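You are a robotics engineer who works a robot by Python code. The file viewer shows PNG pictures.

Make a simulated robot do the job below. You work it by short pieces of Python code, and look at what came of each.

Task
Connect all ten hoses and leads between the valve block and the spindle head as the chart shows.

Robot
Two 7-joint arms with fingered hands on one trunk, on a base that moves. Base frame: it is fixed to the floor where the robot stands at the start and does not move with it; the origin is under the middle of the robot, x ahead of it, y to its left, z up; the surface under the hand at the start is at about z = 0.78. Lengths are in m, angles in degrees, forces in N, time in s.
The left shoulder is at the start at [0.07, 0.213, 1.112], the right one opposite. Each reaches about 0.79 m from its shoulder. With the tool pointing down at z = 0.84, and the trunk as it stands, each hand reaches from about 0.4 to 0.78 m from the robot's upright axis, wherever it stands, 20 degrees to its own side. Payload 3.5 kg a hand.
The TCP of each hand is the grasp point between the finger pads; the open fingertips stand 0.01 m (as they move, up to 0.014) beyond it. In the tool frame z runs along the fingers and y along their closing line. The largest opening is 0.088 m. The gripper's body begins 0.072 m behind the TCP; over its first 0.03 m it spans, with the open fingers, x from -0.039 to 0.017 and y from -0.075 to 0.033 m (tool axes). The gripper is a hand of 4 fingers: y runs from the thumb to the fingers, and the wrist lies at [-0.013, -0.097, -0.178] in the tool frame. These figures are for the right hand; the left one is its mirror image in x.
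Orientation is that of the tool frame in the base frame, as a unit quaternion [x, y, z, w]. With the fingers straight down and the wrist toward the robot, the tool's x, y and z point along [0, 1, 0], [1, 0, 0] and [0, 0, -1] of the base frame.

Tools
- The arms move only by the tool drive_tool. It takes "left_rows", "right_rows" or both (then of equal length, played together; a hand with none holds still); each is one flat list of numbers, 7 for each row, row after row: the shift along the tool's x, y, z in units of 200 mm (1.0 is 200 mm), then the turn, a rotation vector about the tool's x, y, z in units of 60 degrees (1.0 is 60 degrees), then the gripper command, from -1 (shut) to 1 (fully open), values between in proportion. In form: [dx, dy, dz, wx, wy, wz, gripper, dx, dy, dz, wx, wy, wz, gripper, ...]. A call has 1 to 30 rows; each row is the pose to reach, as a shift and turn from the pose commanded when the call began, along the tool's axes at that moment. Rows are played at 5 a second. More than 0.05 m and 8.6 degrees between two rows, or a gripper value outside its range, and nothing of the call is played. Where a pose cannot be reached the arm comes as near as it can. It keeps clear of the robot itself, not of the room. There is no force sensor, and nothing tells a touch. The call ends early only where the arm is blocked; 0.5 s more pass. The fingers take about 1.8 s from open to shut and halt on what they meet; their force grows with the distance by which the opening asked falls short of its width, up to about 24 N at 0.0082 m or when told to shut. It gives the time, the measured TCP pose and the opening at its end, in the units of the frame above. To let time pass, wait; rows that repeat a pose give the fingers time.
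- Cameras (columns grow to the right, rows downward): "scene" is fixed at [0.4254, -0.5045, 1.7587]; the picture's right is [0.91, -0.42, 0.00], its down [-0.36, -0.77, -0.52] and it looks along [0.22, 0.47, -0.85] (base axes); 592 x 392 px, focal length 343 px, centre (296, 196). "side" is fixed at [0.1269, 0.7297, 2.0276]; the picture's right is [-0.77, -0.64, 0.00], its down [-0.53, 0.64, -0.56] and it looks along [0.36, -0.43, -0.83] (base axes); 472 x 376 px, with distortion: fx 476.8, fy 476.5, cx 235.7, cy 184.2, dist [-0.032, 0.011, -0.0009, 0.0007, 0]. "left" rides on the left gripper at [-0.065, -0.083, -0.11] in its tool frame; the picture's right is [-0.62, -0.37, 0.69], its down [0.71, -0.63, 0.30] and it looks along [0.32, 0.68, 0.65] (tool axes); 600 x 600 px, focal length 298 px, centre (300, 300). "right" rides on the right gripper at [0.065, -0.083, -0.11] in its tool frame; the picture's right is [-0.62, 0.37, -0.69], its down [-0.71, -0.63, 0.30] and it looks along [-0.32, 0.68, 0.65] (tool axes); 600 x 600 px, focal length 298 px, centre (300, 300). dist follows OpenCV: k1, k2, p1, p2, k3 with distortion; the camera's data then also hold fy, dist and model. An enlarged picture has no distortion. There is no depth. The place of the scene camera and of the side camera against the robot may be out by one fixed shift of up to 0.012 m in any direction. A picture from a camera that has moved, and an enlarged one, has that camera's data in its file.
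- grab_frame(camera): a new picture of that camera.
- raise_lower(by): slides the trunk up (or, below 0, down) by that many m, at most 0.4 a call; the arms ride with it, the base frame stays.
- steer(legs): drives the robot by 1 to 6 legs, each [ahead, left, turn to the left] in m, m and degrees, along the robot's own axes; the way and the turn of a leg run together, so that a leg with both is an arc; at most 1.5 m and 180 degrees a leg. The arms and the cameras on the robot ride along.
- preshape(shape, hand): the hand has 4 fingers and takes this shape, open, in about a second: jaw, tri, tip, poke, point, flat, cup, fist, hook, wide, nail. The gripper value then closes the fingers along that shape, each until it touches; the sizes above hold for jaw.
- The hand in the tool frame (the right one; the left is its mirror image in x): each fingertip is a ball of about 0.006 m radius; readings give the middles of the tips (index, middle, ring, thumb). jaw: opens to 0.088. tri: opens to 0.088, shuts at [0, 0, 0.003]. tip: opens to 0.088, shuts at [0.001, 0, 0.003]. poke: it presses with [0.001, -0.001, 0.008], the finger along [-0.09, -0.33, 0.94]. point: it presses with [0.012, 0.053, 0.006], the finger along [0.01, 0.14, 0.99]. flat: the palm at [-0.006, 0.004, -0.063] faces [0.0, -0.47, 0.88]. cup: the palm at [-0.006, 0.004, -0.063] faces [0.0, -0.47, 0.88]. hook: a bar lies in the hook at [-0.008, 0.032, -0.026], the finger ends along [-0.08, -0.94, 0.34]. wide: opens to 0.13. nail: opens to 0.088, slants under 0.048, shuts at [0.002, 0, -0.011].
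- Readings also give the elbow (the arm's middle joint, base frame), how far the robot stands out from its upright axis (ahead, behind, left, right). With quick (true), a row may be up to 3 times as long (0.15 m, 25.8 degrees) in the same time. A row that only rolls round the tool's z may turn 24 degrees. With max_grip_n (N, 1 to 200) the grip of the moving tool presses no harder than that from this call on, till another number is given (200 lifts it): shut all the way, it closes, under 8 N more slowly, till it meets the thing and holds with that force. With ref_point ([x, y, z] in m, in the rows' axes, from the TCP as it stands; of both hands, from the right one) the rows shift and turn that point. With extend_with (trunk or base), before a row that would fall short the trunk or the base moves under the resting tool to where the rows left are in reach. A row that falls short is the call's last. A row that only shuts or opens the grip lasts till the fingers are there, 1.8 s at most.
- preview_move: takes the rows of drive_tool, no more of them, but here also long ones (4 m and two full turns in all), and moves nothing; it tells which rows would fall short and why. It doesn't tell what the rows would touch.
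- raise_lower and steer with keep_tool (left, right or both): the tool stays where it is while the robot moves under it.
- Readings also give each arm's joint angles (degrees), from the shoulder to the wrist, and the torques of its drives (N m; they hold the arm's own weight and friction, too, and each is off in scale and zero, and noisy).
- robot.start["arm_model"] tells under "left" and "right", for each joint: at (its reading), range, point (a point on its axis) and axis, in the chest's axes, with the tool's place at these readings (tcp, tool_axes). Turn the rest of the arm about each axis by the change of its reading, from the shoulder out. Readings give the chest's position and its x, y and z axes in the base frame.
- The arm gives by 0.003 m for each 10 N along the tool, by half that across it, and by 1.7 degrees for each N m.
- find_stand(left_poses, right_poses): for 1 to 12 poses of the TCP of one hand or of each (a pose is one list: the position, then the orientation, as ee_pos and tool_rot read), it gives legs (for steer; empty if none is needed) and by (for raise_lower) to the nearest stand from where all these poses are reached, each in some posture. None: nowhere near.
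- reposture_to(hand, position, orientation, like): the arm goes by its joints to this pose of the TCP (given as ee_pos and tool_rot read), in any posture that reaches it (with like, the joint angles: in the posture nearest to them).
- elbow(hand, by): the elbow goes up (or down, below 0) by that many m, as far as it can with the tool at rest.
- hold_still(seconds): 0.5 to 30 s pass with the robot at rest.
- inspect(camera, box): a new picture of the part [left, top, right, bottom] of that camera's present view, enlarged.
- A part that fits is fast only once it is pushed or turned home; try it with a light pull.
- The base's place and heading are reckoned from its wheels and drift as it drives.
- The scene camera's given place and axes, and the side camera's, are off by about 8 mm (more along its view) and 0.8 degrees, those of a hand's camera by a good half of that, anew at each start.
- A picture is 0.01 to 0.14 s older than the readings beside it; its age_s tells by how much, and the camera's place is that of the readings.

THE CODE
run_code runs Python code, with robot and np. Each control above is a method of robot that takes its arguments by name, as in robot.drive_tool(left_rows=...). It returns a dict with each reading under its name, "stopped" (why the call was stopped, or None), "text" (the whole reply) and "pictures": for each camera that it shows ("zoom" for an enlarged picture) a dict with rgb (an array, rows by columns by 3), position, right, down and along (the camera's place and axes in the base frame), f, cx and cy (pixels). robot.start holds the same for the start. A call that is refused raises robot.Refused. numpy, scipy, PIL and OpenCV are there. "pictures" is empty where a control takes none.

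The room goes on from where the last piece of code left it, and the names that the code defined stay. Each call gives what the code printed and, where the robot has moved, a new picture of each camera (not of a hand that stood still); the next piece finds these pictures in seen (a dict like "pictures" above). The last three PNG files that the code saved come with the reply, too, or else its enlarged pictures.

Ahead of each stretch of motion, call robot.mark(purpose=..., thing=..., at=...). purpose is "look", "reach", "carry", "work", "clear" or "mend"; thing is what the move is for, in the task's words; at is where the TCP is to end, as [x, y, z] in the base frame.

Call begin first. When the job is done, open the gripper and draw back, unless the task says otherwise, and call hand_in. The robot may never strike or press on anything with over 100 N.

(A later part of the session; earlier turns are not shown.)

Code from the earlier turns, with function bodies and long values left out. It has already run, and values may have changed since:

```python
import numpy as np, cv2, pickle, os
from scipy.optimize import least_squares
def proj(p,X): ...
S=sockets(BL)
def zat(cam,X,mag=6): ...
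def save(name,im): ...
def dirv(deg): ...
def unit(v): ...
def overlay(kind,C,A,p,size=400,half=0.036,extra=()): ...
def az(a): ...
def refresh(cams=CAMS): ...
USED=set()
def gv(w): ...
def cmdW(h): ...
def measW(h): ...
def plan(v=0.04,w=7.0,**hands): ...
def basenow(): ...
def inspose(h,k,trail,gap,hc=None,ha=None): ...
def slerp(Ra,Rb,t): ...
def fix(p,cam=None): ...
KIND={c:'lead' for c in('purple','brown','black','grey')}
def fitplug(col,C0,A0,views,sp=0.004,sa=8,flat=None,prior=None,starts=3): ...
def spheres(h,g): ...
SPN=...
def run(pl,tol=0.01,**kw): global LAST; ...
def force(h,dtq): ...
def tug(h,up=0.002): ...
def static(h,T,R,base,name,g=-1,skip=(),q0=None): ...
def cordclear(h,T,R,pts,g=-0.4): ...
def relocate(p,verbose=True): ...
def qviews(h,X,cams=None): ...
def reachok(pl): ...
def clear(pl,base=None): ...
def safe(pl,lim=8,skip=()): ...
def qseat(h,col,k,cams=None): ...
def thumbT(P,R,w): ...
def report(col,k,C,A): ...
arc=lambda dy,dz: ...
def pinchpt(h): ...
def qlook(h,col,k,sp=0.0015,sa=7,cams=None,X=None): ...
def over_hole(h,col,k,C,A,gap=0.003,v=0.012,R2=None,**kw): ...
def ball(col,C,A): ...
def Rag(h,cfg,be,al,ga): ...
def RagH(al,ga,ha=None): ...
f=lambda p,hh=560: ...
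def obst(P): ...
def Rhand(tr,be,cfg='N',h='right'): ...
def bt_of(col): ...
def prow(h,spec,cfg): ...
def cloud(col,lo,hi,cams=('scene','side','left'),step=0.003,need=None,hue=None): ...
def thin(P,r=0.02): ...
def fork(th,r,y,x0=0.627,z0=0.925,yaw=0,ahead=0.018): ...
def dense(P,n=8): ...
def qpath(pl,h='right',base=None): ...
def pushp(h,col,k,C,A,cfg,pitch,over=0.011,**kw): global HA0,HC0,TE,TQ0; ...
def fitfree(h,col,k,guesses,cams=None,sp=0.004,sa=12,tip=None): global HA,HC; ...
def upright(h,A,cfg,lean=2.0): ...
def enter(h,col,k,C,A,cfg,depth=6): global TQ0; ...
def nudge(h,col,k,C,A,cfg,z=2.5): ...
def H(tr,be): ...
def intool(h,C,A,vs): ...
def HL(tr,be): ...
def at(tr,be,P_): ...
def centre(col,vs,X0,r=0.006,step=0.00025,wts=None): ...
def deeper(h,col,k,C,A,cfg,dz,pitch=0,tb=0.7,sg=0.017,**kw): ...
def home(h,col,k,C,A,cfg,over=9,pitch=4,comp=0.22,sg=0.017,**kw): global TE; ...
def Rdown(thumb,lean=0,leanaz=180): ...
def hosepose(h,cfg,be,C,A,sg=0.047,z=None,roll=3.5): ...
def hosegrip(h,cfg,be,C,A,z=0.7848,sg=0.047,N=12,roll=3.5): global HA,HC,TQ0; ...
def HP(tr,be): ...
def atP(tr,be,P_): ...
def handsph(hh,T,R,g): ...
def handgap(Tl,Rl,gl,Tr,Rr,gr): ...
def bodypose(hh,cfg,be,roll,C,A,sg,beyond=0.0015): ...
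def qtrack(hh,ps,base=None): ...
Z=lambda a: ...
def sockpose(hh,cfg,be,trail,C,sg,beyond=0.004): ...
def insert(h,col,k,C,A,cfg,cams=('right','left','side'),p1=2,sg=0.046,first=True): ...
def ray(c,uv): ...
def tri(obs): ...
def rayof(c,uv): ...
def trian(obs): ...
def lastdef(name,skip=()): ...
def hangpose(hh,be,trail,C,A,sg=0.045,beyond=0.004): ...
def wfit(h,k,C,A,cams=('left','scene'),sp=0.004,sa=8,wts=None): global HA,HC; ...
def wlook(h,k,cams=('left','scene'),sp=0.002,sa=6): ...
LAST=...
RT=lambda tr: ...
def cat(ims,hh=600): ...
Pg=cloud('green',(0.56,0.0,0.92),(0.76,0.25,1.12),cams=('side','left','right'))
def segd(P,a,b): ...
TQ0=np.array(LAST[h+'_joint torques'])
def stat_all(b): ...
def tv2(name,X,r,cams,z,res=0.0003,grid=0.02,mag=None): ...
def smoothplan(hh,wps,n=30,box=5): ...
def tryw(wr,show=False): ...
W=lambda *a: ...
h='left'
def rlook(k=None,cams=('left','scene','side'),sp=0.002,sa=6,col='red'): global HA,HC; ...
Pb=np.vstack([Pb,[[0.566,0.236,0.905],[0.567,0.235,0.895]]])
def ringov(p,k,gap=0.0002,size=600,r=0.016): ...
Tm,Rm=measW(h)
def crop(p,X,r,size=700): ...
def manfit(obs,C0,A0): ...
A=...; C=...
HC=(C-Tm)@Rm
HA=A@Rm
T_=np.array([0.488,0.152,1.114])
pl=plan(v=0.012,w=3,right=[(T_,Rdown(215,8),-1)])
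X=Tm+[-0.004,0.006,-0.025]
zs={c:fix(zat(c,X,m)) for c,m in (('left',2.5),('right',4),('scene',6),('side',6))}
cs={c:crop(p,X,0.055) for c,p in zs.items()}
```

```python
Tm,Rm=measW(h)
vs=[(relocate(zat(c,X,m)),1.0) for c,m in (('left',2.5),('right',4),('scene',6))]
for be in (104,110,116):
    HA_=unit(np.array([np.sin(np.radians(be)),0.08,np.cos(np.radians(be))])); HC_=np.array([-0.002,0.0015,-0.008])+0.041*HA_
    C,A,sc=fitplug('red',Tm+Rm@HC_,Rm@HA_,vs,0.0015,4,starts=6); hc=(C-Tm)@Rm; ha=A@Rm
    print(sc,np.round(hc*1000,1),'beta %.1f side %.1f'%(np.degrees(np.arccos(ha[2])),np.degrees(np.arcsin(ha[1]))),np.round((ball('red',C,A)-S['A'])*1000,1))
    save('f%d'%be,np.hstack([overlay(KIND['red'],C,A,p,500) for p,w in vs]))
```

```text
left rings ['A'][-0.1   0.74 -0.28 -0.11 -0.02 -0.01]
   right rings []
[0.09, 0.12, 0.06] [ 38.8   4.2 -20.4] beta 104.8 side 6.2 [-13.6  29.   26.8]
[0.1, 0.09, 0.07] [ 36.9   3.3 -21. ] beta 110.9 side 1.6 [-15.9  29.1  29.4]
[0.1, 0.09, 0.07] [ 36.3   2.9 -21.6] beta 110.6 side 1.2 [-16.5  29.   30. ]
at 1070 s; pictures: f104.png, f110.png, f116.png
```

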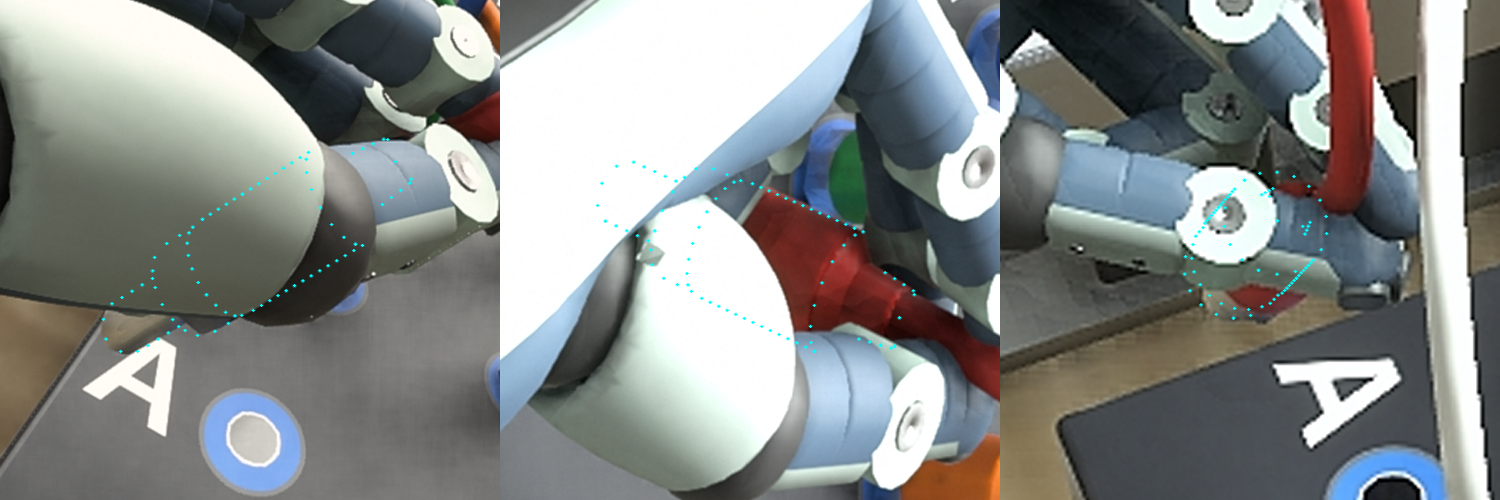

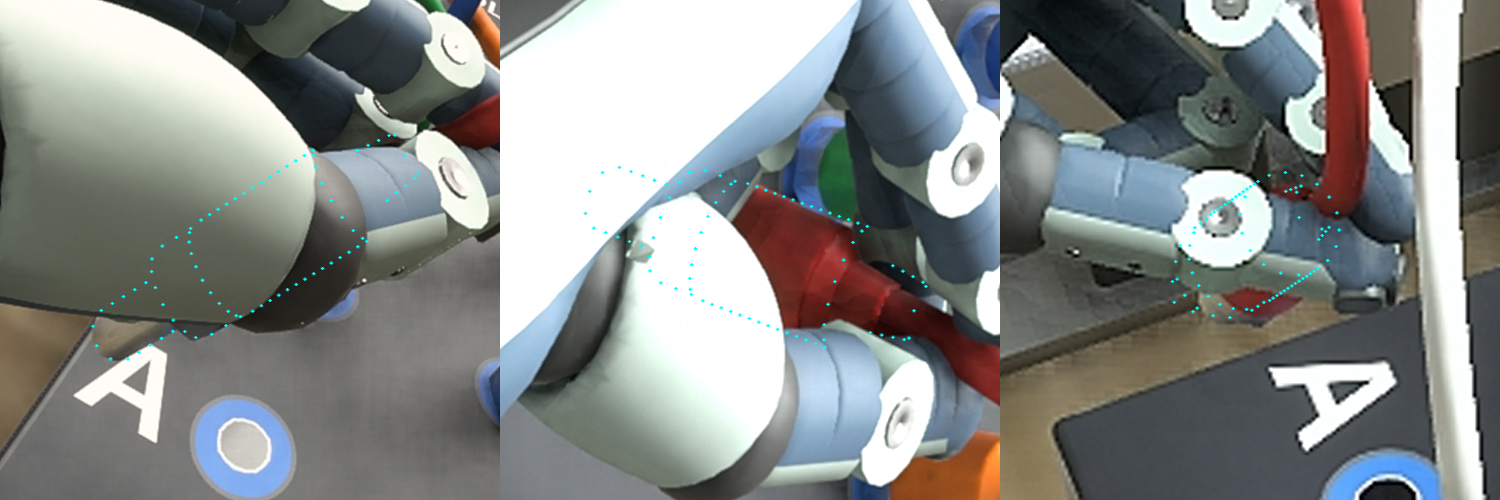

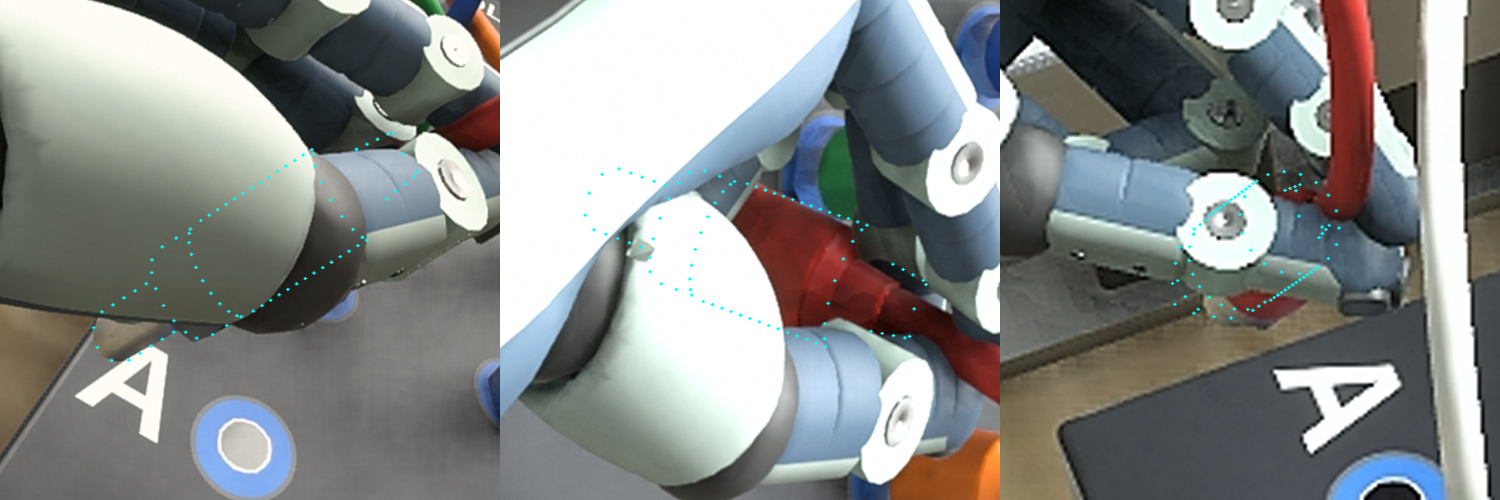

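```python
HA=unit(np.array([np.sin(np.radians(104)),0.115,np.cos(np.radians(104))])); HC=np.array([0.0393,0.005,-0.020])
for tr in (95,103,110,118,125):
    for gap in (0.027,0.006,0.0):
        T_,R_=inspose(h,'A',tr,gap); static(h,T_,R_,basenow(),'tr%d gap%.0f'%(tr,gap*1000),q0=np.array(LAST['left_joint angles']))
    print('    TCP',np.round(T_,3),'wrist',np.round(T_+R_@np.array([0.013,-0.097,-0.178]),3),'cam',np.round(T_+R_@np.array([-0.065,-0.083,-0.11]),3),cordclear(h,T_,R_,np.vstack([Pb,Pg]),-1),'chord %.3f'%np.linalg.norm(T_-cmdW('right')[0]))
```

```text
tr95 gap27             [ 49  51 105 101 -18  -7 -13] e 0.000 m 42 {'spindle': (21, 'edge'), 'pC': (19, 'mpip')}
tr95 gap6              [ 47  49 104  99 -19  -9 -14] e 0.000 m 43 {'spindle': (7, 'edge'), 'pC': (16, 'mpip')}
tr95 gap0              [ 47  49 104  98 -20 -10 -15] e 0.000 m 43 {'valve': (18, 'flange'), 'spindle': (4, 'rpip'), 'pC': (13, 'mpip')}
    TCP [0.558 0.016 0.939] wrist [0.446 0.179 0.895] cam [0.473 0.133 0.985] {} chord 0.232
tr103 gap27            [ 47  50 104 106 -23   4 -17] e 0.000 m 38 {'spindle': (20, 'edge')}
tr103 gap6             [ 45  49 104 103 -25   1 -19] e 0.000 m 41 {'spindle': (6, 'edge'), 'pC': (20, 'rpip')}
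tr103 gap0             [ 44  49 104 102 -25   0 -19] e 0.000 m 42 {'spindle': (4, 'rpip'), 'pC': (17, 'mpip')}
    TCP [0.559 0.016 0.939] wrist [0.425 0.162 0.895] cam [0.459 0.12  0.985] {} chord 0.233
tr110 gap27            [ 45  49 104 109 -29  12 -23] e 0.000 m 35 {'spindle': (19, 'edge')}
tr110 gap6             [ 43  48 104 106 -31  10 -24] e 0.000 m 38 {'spindle': (5, 'edge')}
tr110 gap0             [ 42  47 103 106 -31   9 -24] e 0.000 m 38 {'spindle': (3, 'edge'), 'pC': (20, 'mpip')}
    TCP [0.561 0.016 0.939] wrist [0.41  0.145 0.895] cam [0.448 0.108 0.985] {} chord 0.233
tr118 gap27            [ 42  46 104 112 -37  21 -31] e 0.000 m 32 {'spindle': (18, 'edge')}
tr118 gap6             [ 40  44 103 109 -39  18 -32] e 0.000 m 35 {'spindle': (2, 'edge'), 'pC': (22, 'itip')}
tr118 gap0             [ 40  44 103 108 -39  17 -32] e 0.000 m 36 {'spindle': (0, 'edge'), 'pC': (21, 'itip')}
    TCP [0.562 0.017 0.939] wrist [0.395 0.123 0.895] cam [0.437 0.092 0.985] {} chord 0.233
tr125 gap27            [ 39  41 105 113 -45  27 -41] e 0.000 m 31 {'spindle': (17, 'edge')}
tr125 gap6             [ 37  40 104 110 -46  24 -41] e 0.000 m 34 {'spindle': (-1, 'edge'), 'pC': (21, 'itip')}
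tr125 gap0             [ 37  40 104 109 -47  23 -41] e 0.000 m 35 {'spindle': (-3, 'edge'), 'pC': (20, 'itip')}
    TCP [0.563 0.017 0.939] wrist [0.384 0.102 0.895] cam [0.43  0.076 0.985] {} chord 0.233
at 1070 s; pictures: none, as the robot has not moved
```

```python
TA,RA=inspose(h,'A',102,0.026); T,R=cmdW(h)
pl=plan(v=0.012,w=4,left=[((T+TA)/2+[0,0,0.003],slerp(R,RA,0.5),-1),(TA,RA,-1)],right=[(np.array([0.495,0.135,1.112]),Rdown(212,8),-1)])
if safe(pl,lim=6):
    robot.mark(purpose='mend',thing='stand the red plug upright over socket A',at=[float(x) for x in TA]); run(pl)
refresh(); C,A=rlook('A',cams=('left','scene','right'),sp=0.002,sa=5)
```

```text
left 10 rows; margin (21, 0) err 0.0000 end q [ 52.  52.  97. 106. -27.   4. -15.] {'spindle': (19.6, 'edge', 9), 'pC': (22.0, 'mpip', 9)}
right 10 rows; margin (6, 0) err 0.0000 end q [140. -15.  73.  69.  56. -16. -26.] {}
left t=1072.4 at [0.5571 0.0141 0.9659] off [-2.2 -1.7  0.6] 0.1 deg open 0.0 q [ 39.  50. 116. 108. -16.   3. -21.] cz 1.1046
right t=1072.4 at [0.4956 0.1342 1.1108] off [ 0.6 -0.8 -1.2] 0.4 deg open 0.0 q [132. -15.  86.  65.  68.  -7. -35.] cz 1.1046
   left rings ['A'][ 0.07  0.74 -0.17 -0.09  0.   -0.03]
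   right rings []
[('left', 0.08), ('scene', 0.22), ('right', 0.07)]
  ball [-2.4 -1.5] bottom 8.5 lean 5.8
  gap 24.5
  C [0.5562 0.0235 0.9206] A [-0.086  0.051 -0.995] in tool [ 41.3   6.  -20. ] beta 108 side 2
  tips s [-54.5 -38.8 -47.1] beyond [ 7.1 10.4  7.9] side [-0.3  3.5  6.5]
at 1072 s; pictures: scene, right, left, side, fit.png
```

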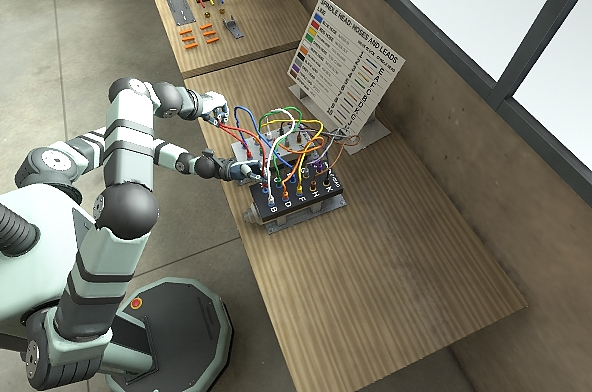

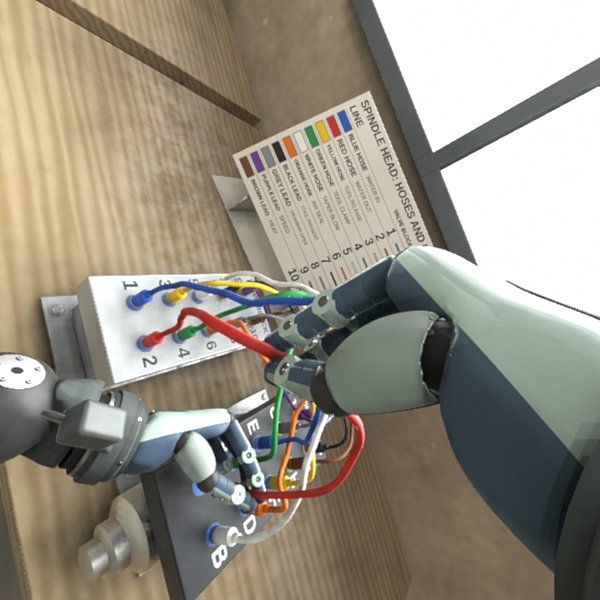

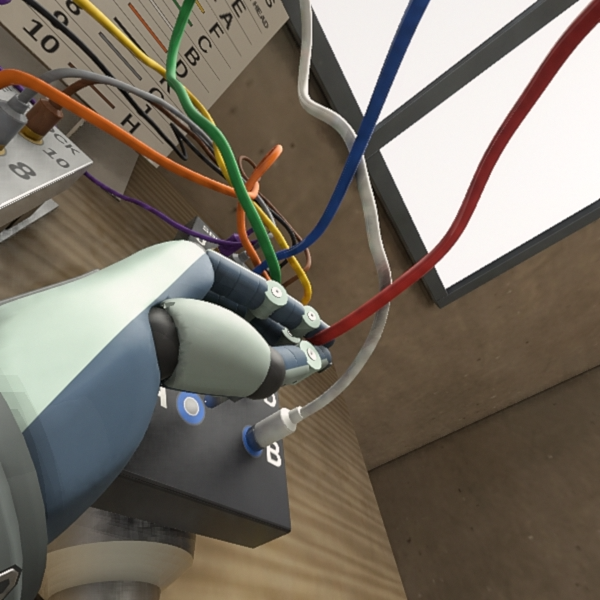

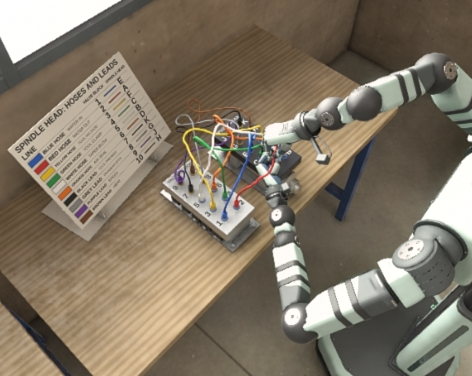

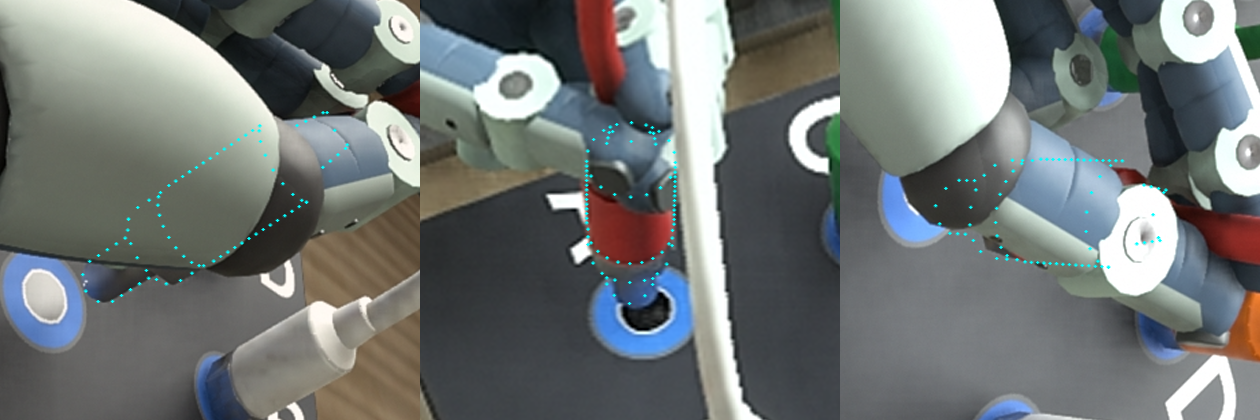

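```python
R2=upright(h,unit(np.array([-0.065,0.015,-1])),'N',0)
robot.mark(purpose='carry',thing='red hose plug over socket A',at=[float(x) for x in S['A']+[0,-0.01,0.062]])
print(over_hole(h,'red','A',C,A,gap=0.003,R2=R2))
refresh(); C,A=rlook('A',cams=('left','scene'),sp=0.0015,sa=4)
vs=qviews(h,S['A']+[0,0,0.01],('left','scene')); save('fit',np.hstack([overlay(KIND['red'],C,A,p,700,0.03) for p,w in vs]))
```

```text
left 2 rows; margin (34, 0) err 0.0000 end q [ 41.  49. 110. 104. -24.  -2. -22.] {'spindle': (15.5, 'edge', 1), 'pC': (22.1, 'mpip', 0)}
left t=1073.3 at [0.5552 0.0179 0.9607] off [-2.8 -0.2  0.6] 0.3 deg open 0.0 q [ 37.  48. 116. 105. -20.  -2. -24.] cz 1.1046
True
   left rings ['A'][ 0.36  1.03 -0.12 -0.1   0.04 -0.04]
[('left', 0.1), ('scene', 0.21)]
  ball [-0.2  0.8] bottom 3.4 lean 4.0
  gap 19.5
  C [0.5578 0.0256 0.9155] A [-0.036  0.061 -0.998] in tool [ 41.4   6.1 -19. ] beta 109 side 1
  tips s [-54.4 -38.7 -46.9] beyond [4.5 8.2 5.6] side [0.5 4.1 7.2]
   left rings ['A'][ 0.36  1.05 -0.12 -0.1   0.04 -0.04]
at 1073 s; pictures: scene, left, side, fit.png
```

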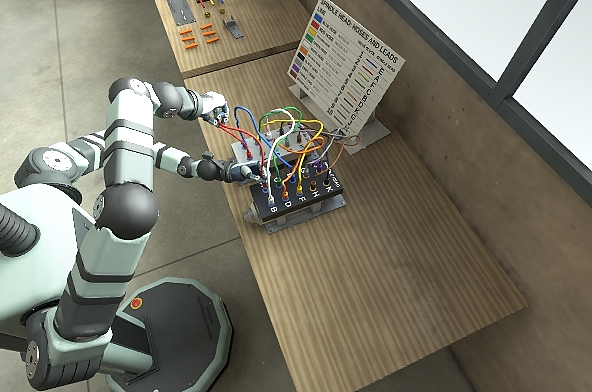

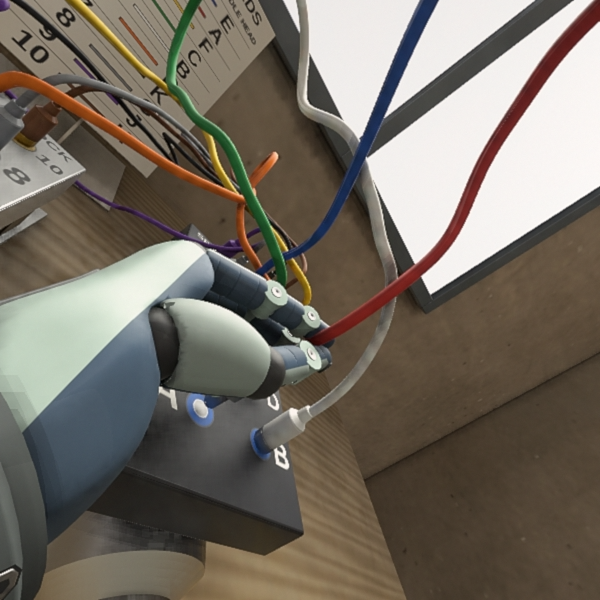

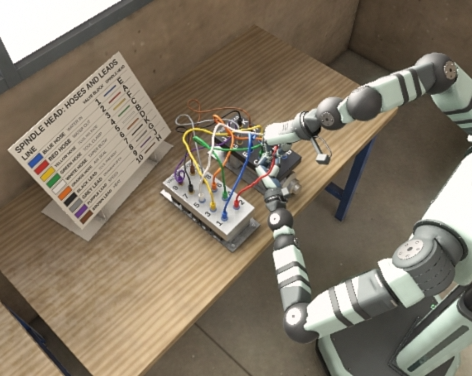

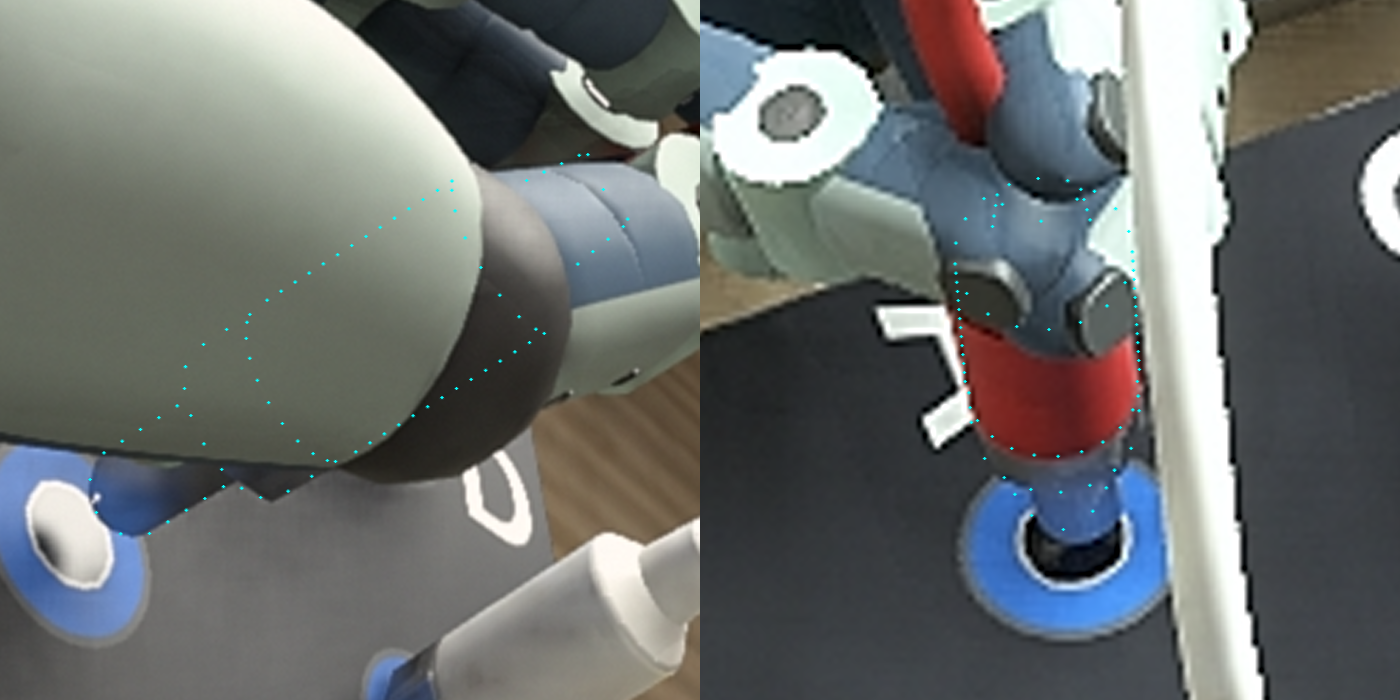

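```python
X=S['A']+[0,0,0.006]; cb=[crop(p,X,0.016,640) for p,w in vs]
ims=[]
for q in cb:
    im=q['rgb'].copy()
    for gx in range(0,640,40): cv2.line(im,(gx,0),(gx,6),(255,255,0),1); cv2.line(im,(0,gx),(6,gx),(255,255,0),1)
    u=proj(q,ball('red',C,A))[0]; cv2.circle(im,(int(u[0]),int(u[1])),80,(0,255,255),1); print(u); ims.append(im)
save('v1',np.hstack(ims))
```

```text
[329.9757 302.7612]
[308.6014 294.9172]
at 1073 s; pictures: v1.png
```

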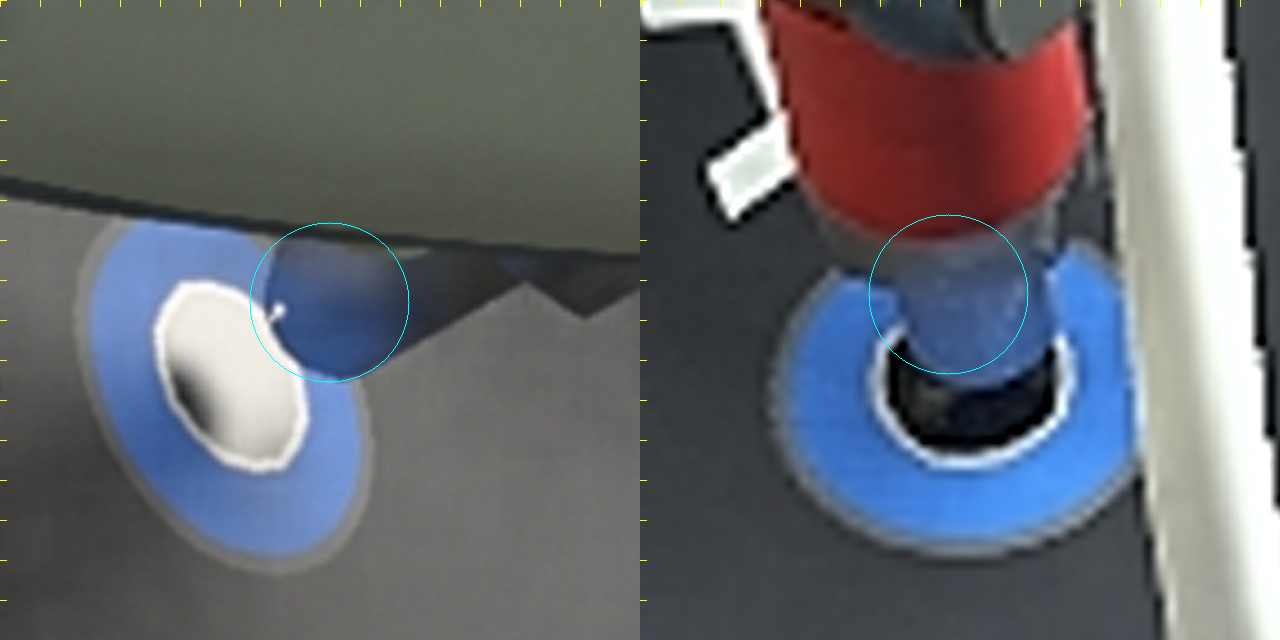

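```python
def tri2(obs,X0):
    o=least_squares(lambda x:np.concatenate([(proj(p,X0+x)[0]-uv)/20 for p,uv in obs]),np.zeros(3),x_scale=1e-3); print('res mm',np.round(o.fun,2)); return X0+o.x
B_=tri2([(cb[0],(345,298)),(cb[1],(338,308))],X); O_=tri2([(cb[0],(232,376)),(cb[1],(331,386))],S['A'])
print((B_-S['A'])*1000,(O_-S['A'])*1000,(B_-O_)*1000)
```

```text
res mm [-0.   -0.03 -0.01  0.02]
res mm [ 0.01  0.13  0.08 -0.12]
[ 0.8732 -0.4886  7.174 ] [ 0.0597 -0.0705  0.0722] [ 0.8135 -0.4181  7.1018]
at 1073 s; pictures: none, as the robot has not moved
```

```python
A=unit(np.array([-0.015,0.045,-1])); C=S['A']+(B_-O_)-(ball('red',C,A)-C); Tm,Rm=measW(h); HC=(C-Tm)@Rm; HA=A@Rm
enter(h,'red','A',C,A,'N',7)
refresh(); C,A=rlook('A',cams=('left','scene'),sp=0.0015,sa=4)
vs=qviews(h,S['A']+[0,0,0.01],('left','scene')); save('fit',np.hstack([overlay(KIND['red'],C,A,p,700,0.03) for p,w in vs]))
```

```text
left t=1074.6 at [0.5558 0.0176 0.9519] off [-1.4 -0.9  1.9] 0.3 deg open 0.0 q [ 36.  48. 115. 104. -21.  -4. -24.] cz 1.1046
force [ 0.5 -0.1  2. ]
   left rings []
[('left', 0.09), ('scene', 0.21)]
  ball [0.5 2. ] bottom -6.7 lean 3.5
  gap 9.4
  C [0.5577 0.0269 0.9054] A [ 0.028  0.054 -0.998] in tool [ 42.1   5.8 -21. ] beta 108 side 5
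  tips s [-55.6 -40.1 -48.5] beyond [ 7.2 10.6  8. ] side [-3.1  1.6  4.1]
   left rings []
at 1075 s; pictures: scene, left, side, fit.png
```

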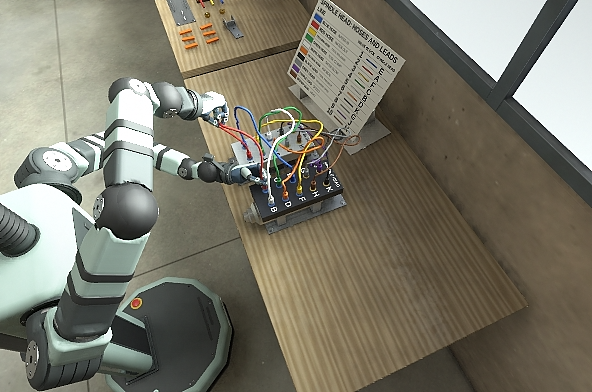

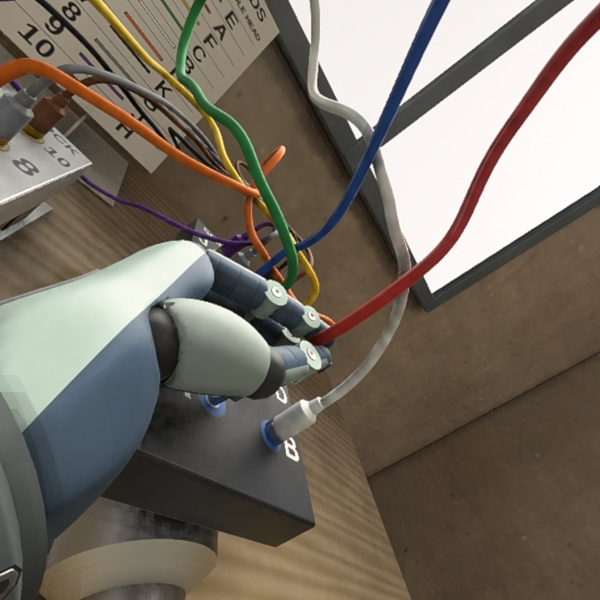

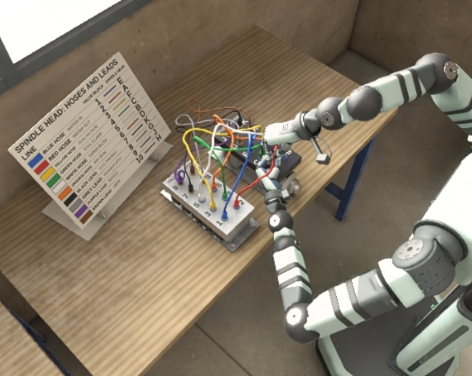

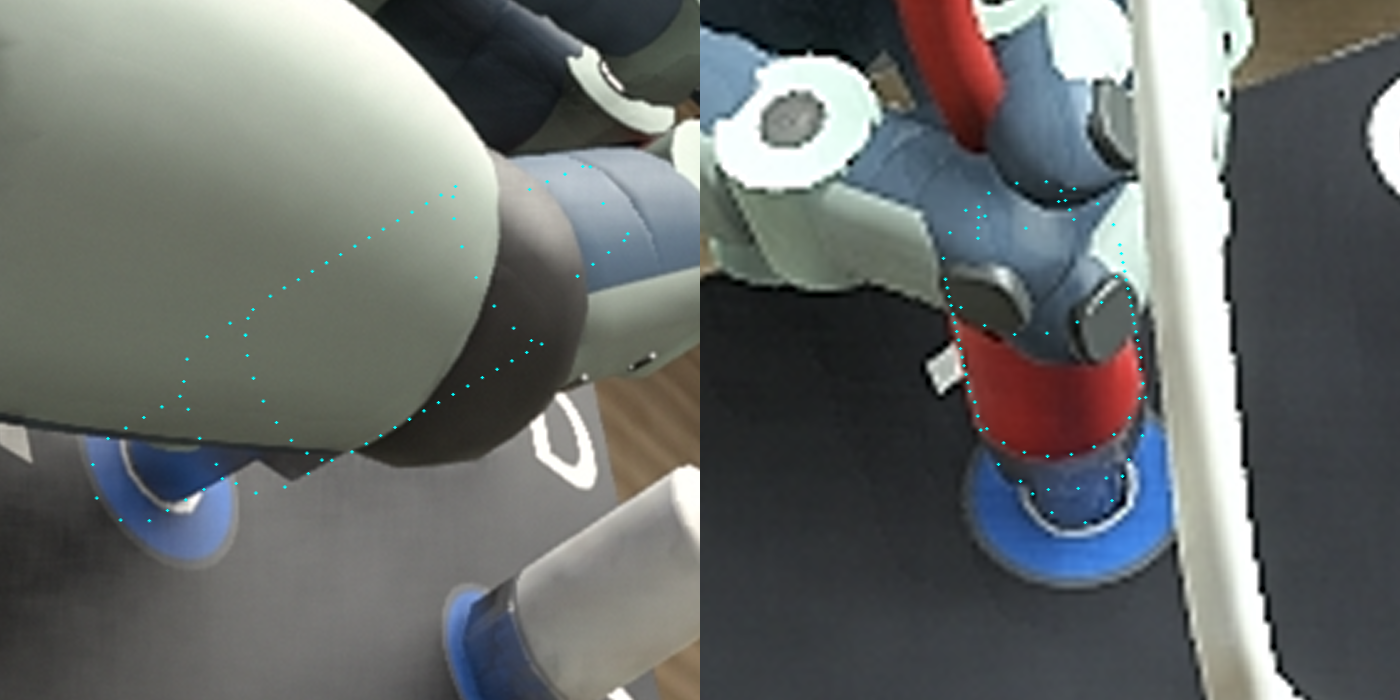

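```python
run(prow(h,[(0.2,0.8,-1,0),(0.4,1.6,-3.2,0),(0.4,1.8,-5.4,0),(0.4,1.8,-7.5,0)],'N'),tol=0.02); print('force',np.round(force(h,np.array(LAST[h+'_joint torques'])-TQ0),1))
refresh(); vs=qviews(h,S['A']+[0,0,0.01],('left','scene'))
save('v1',np.hstack([ringov(p,'A',gap=0.006,size=640,r=0.024) for p,w in vs]))
Tm,Rm=measW(h); ft=np.array(LAST[h+'_fingertips']); print(np.round((Tm+ft@Rm.T-S['A'])*1000,1).tolist())
s=spheres(h,-1); P=Tm+s[:,:3]@Rm.T; d=obst(P)['spindle']-s[:,3]; print({SPN[i]:round(d[i]*1000,1) for i in range(len(d)) if d[i]<0.02})
```

```text
left t=1075.7 at [0.5572 0.0205 0.9464] off [-0.4  0.2  3.9] 0.2 deg open 0.0 q [ 36.  48. 115. 103. -22.  -5. -24.] cz 1.1046
force [ 1.7 -1.1  5.1]
   left rings []
[[4.5, -5.2, 59.1], [1.0, -8.6, 43.3], [-13.3, 40.6, 16.0], [-2.2, -7.0, 51.7]]
{'rpip': np.float64(11.4), 'rdip': np.float64(13.8), 'edge': np.float64(10.1)}
at 1076 s; pictures: scene, left, side, v1.png
```

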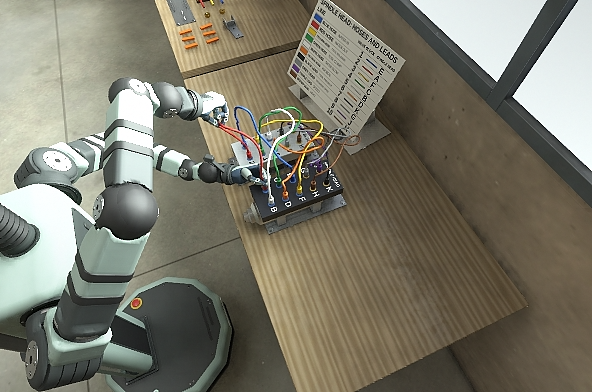

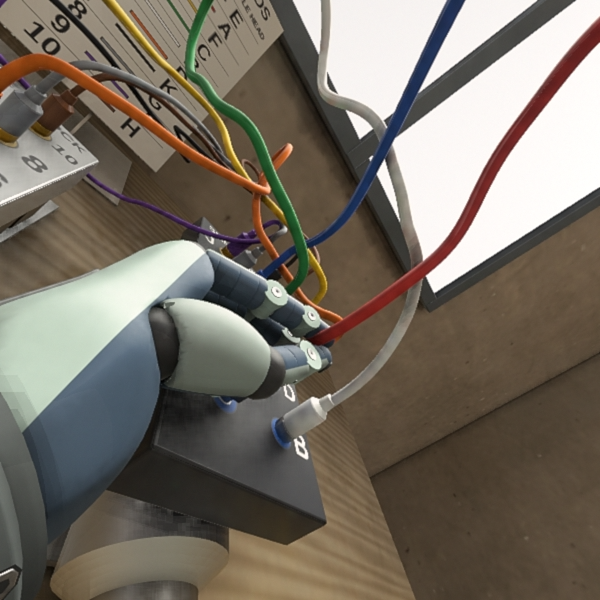

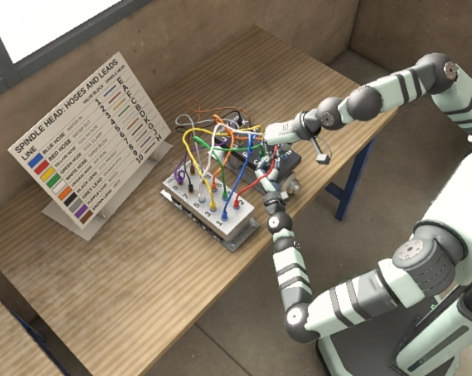

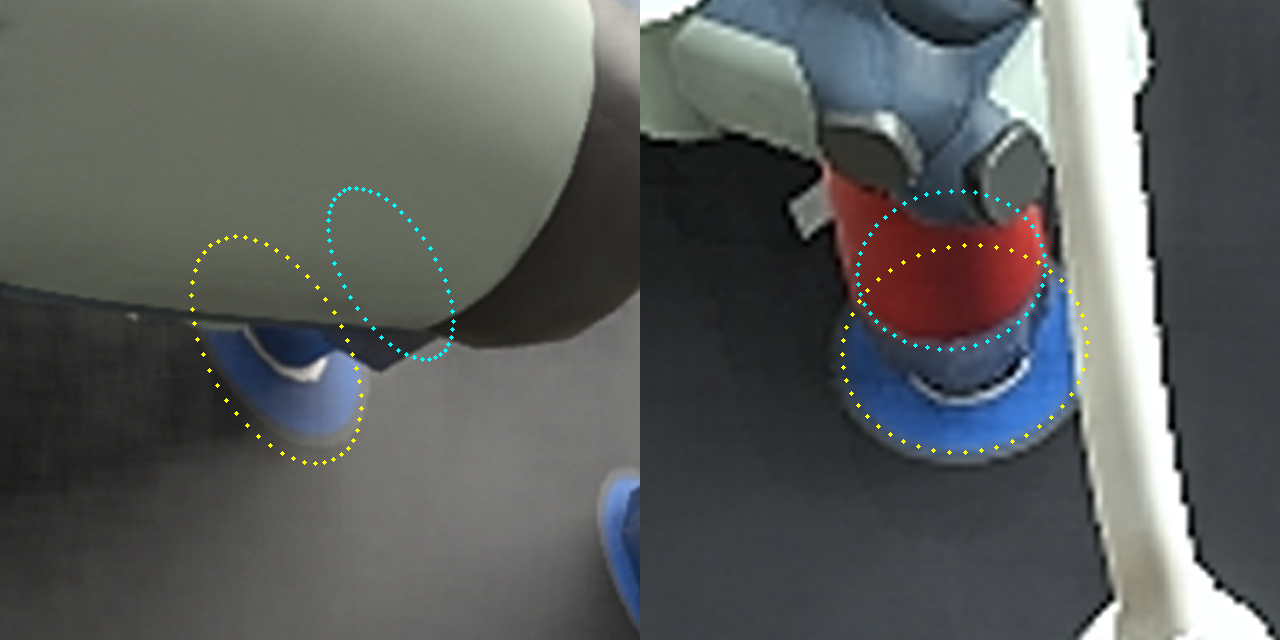

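```python
T,R=cmdW(h); pl=prow(h,[(0.1*i,0.15*i,-2.4*i,-1.0*i) for i in range(1,6)],'N')
robot.mark(purpose='work',thing='press red hose plug home in A',at=[float(x) for x in T-[0,0,0.005]])
if reachok(pl): run(pl,tol=0.025,max_grip_n=16)
print('force',np.round(force(h,np.array(LAST[h+'_joint torques'])-TQ0),1))
refresh(); vs=qviews(h,S['A']+[0,0,0.01],('left','scene'))
save('v1',np.hstack([ringov(p,'A',size=560,r=0.02) for p,w in vs]+[ringov(vs[1][0],'C',size=560,r=0.02)]))
Tm,Rm=measW(h); ft=np.array(LAST[h+'_fingertips']); print(np.round((Tm+ft@Rm.T-S['A'])*1000,1).tolist())
s=spheres(h,-1); P=Tm+s[:,:3]@Rm.T; d=obst(P)['spindle']-s[:,3]; print({SPN[i]:round(d[i]*1000,1) for i in range(len(d)) if d[i]<0.02})
```

```text
left t=1077.1 at [0.5563 0.0208 0.9398] off [-1.8 -0.4  9.1] 0.6 deg open 0.0 q [ 37.  49. 115. 103. -18.  -3. -26.] cz 1.1053
force [ 2.2 -2.1 10.9]
   left rings []
[[4.2, -7.2, 50.2], [0.0, -7.7, 36.5], [-14.3, 43.6, 13.3], [-2.9, -6.8, 45.1]]
{'rpip': np.float64(7.0), 'rdip': np.float64(9.2), 'edge': np.float64(13.1)}
at 1077 s; pictures: scene, left, side, v1.png
```

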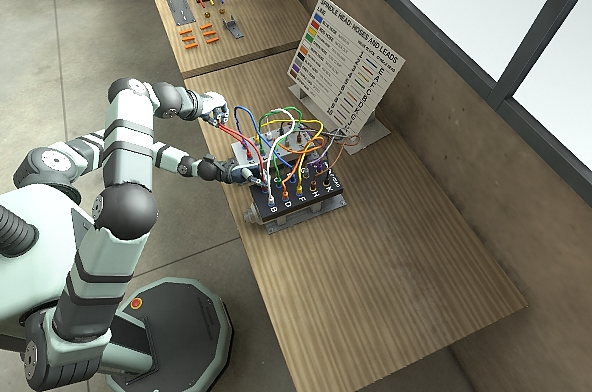

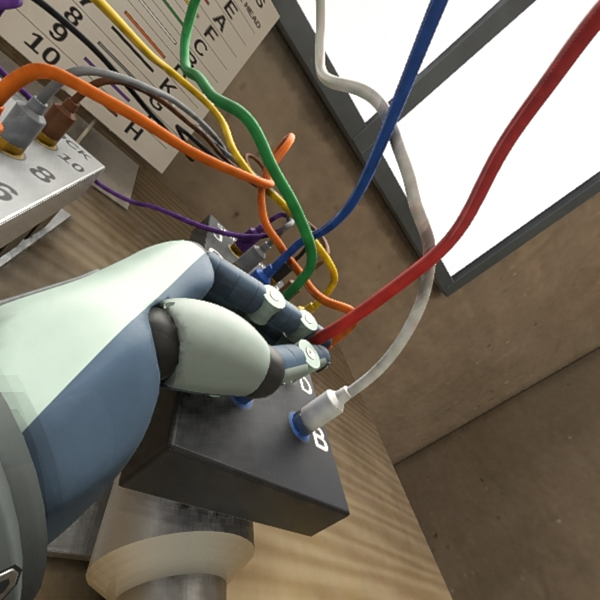

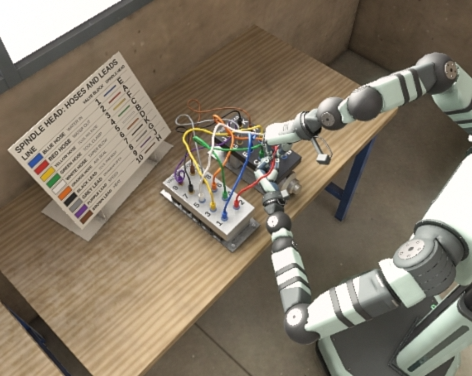

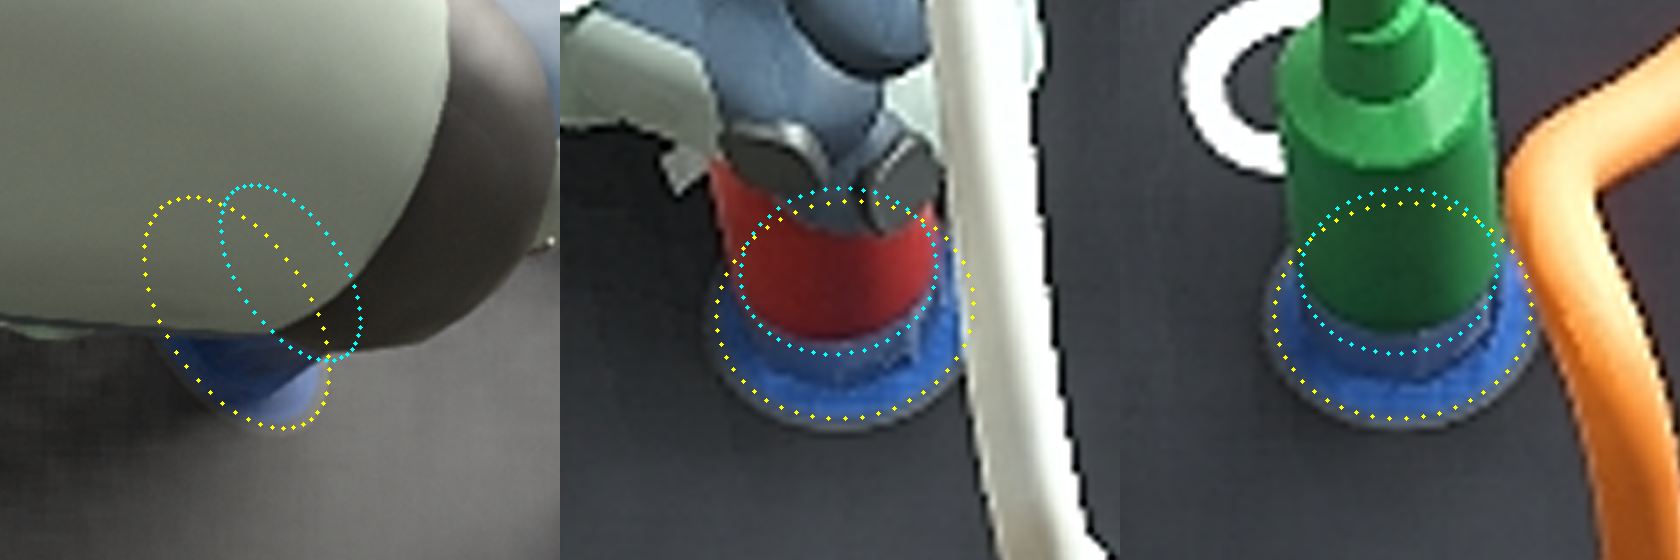

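```python
T,R=cmdW(h); TE=T+[-0.0005,0,0.012]; v0=vs
robot.mark(purpose='work',thing='light pull on the red plug in socket A',at=[float(x) for x in TE])
print(tug(h,0.001))
refresh(); vs=qviews(h,S['A']+[0,0,0.01],('left','scene'))
save('v1',np.hstack([ringov(v0[1][0],'A',size=450,r=0.02),ringov(vs[1][0],'A',size=450,r=0.02),ringov(v0[0][0],'A',size=450,r=0.02),ringov(vs[0][0],'A',size=450,r=0.02)]))
Tm,Rm=measW(h); ft=np.array(LAST[h+'_fingertips']); print(np.round((Tm+ft@Rm.T-S['A'])*1000,1).tolist())
```

```text
left t=1078.0 at [0.557  0.0205 0.9432] off [-0.6 -0.7 -0.5] 0.3 deg open 0.0 q [ 38.  50. 115. 105. -17.  -2. -26.] cz 1.1065
force on hand [ 3.1 -3.2 -4.8]
True
   left rings []
[[5.0, -7.6, 53.5], [0.6, -8.0, 39.8], [-13.9, 43.5, 17.3], [-2.7, -7.6, 47.3]]
at 1078 s; pictures: scene, left, side, v1.png
```

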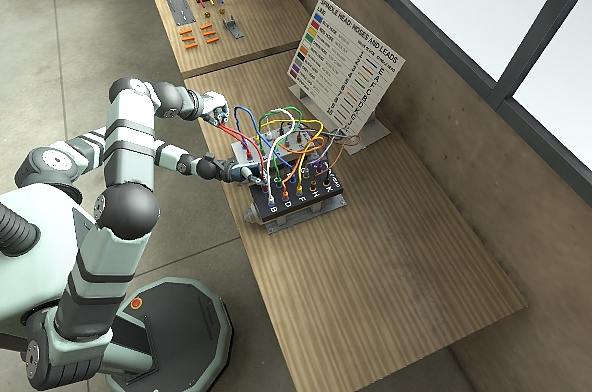

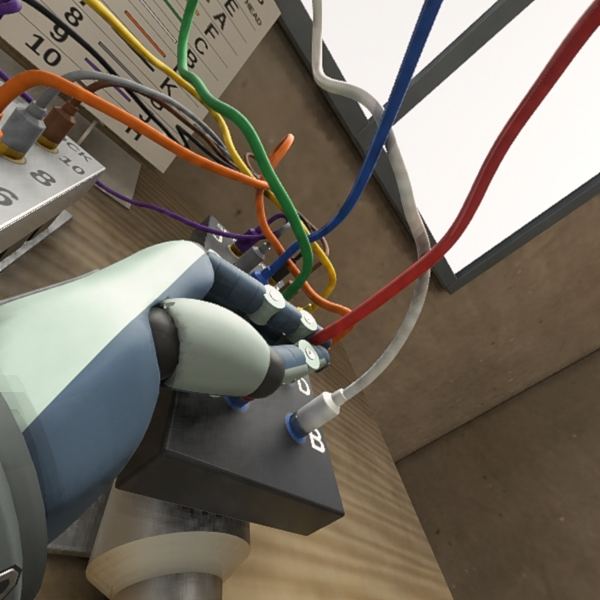

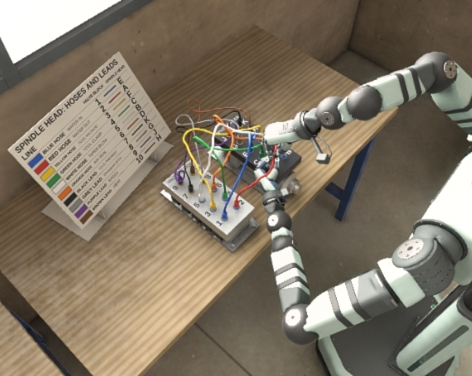

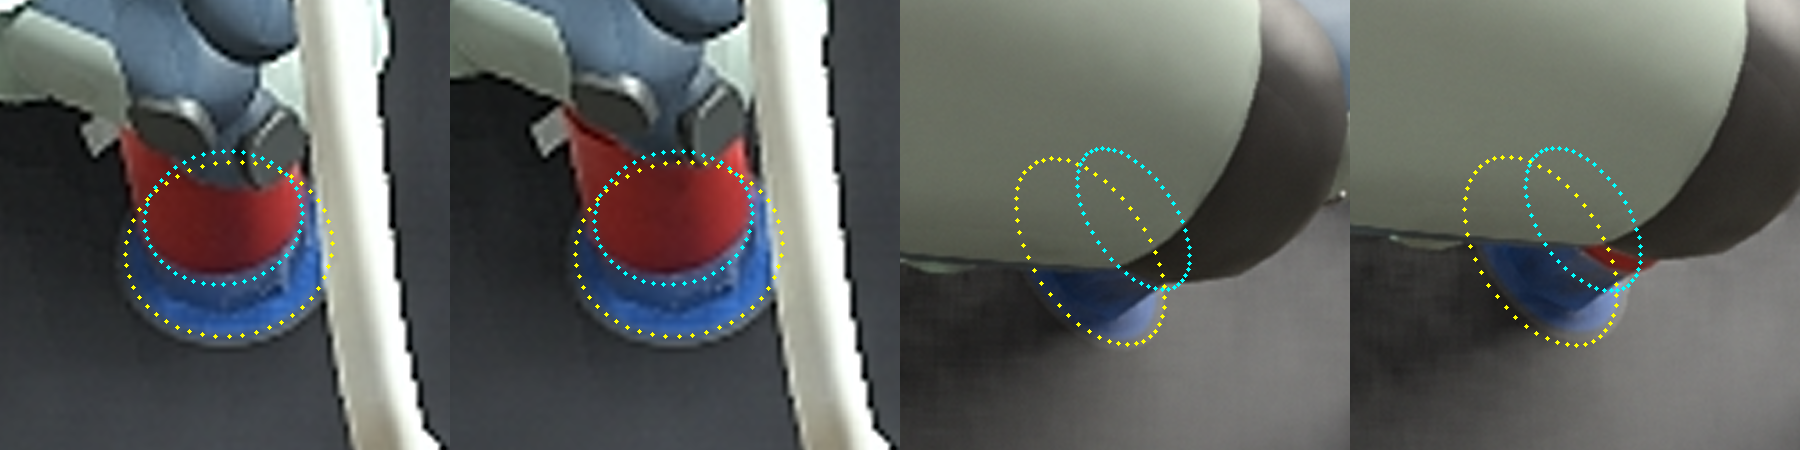

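```python
USED.add('A'); T,R=cmdW(h); gl=gv(0.021); d=dirv(102)
Rq=HL(108,92)
wl=[(T+0.02*d+[0,0,0.003],R,gl),(T+0.042*d+[-0.008,0,0.012],slerp(R,Rq,0.6),gl),(np.array([0.505,0.085,0.965]),Rq,gl)]
pl=plan(v=0.014,w=4,left=wl); print(safe(pl,lim=4,skip=('pA',)))
Pr=cloud('red',(0.46,-0.04,0.91),(0.62,0.22,1.15),cams=('side','scene','right')); 
for r,(T_,R_,g_) in zip(clear(pl)['left'],pl['left']): print(np.round(T_,3),{k:(round(v[0]),v[1]) for k,v in r.items() if v[0]<15},cordclear('left',T_,R_,np.vstack([Pb,Pr,Pg]),g_),handgap(T_,R_,g_,*cmdW('right'),-1)[0])
print(np.round(sorted(thin(Pr,0.025).tolist(),key=lambda p:p[1]),3).tolist())
```

```text
left 8 rows; margin (21, 7) err 0.0000 end q [ 47.  71.  98. 123. -28.   9. -28.] {'valve': (31.0, 'flange', 0), 'spindle': (11.1, 'rpip', 0), 'pC': (24.3, 'itip', 1), 'pA': (1.2, 'ttip', 0)}
True
[0.557 0.024 0.944] {'spindle': (11, 'rpip'), 'pA': (1, 'ttip')} {'itip': 1, 'ttip': 1} 93
[0.556 0.034 0.945] {'spindle': (14, 'rpip'), 'pA': (7, 'ttip')} {'itip': 4} 94
[0.552 0.046 0.948] {} {} 93
[0.544 0.059 0.954] {} {} 91
[0.534 0.069 0.959] {} {} 95
[0.521 0.078 0.962] {} {} 102
[0.51  0.083 0.964] {} {} 111
[0.505 0.085 0.965] {} {} 114
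[[0.557, 0.023, 0.967], [0.505, 0.107, 1.11], [0.501, 0.175, 1.047], [0.51, 0.181, 1.027], [0.524, 0.184, 1.002], [0.55, 0.185, 0.955], [0.537, 0.185, 0.98], [0.56, 0.185, 0.925]]
at 1078 s; pictures: scene, side, 3559_zoom.png, 3560_zoom.png, 3561_zoom.png
```

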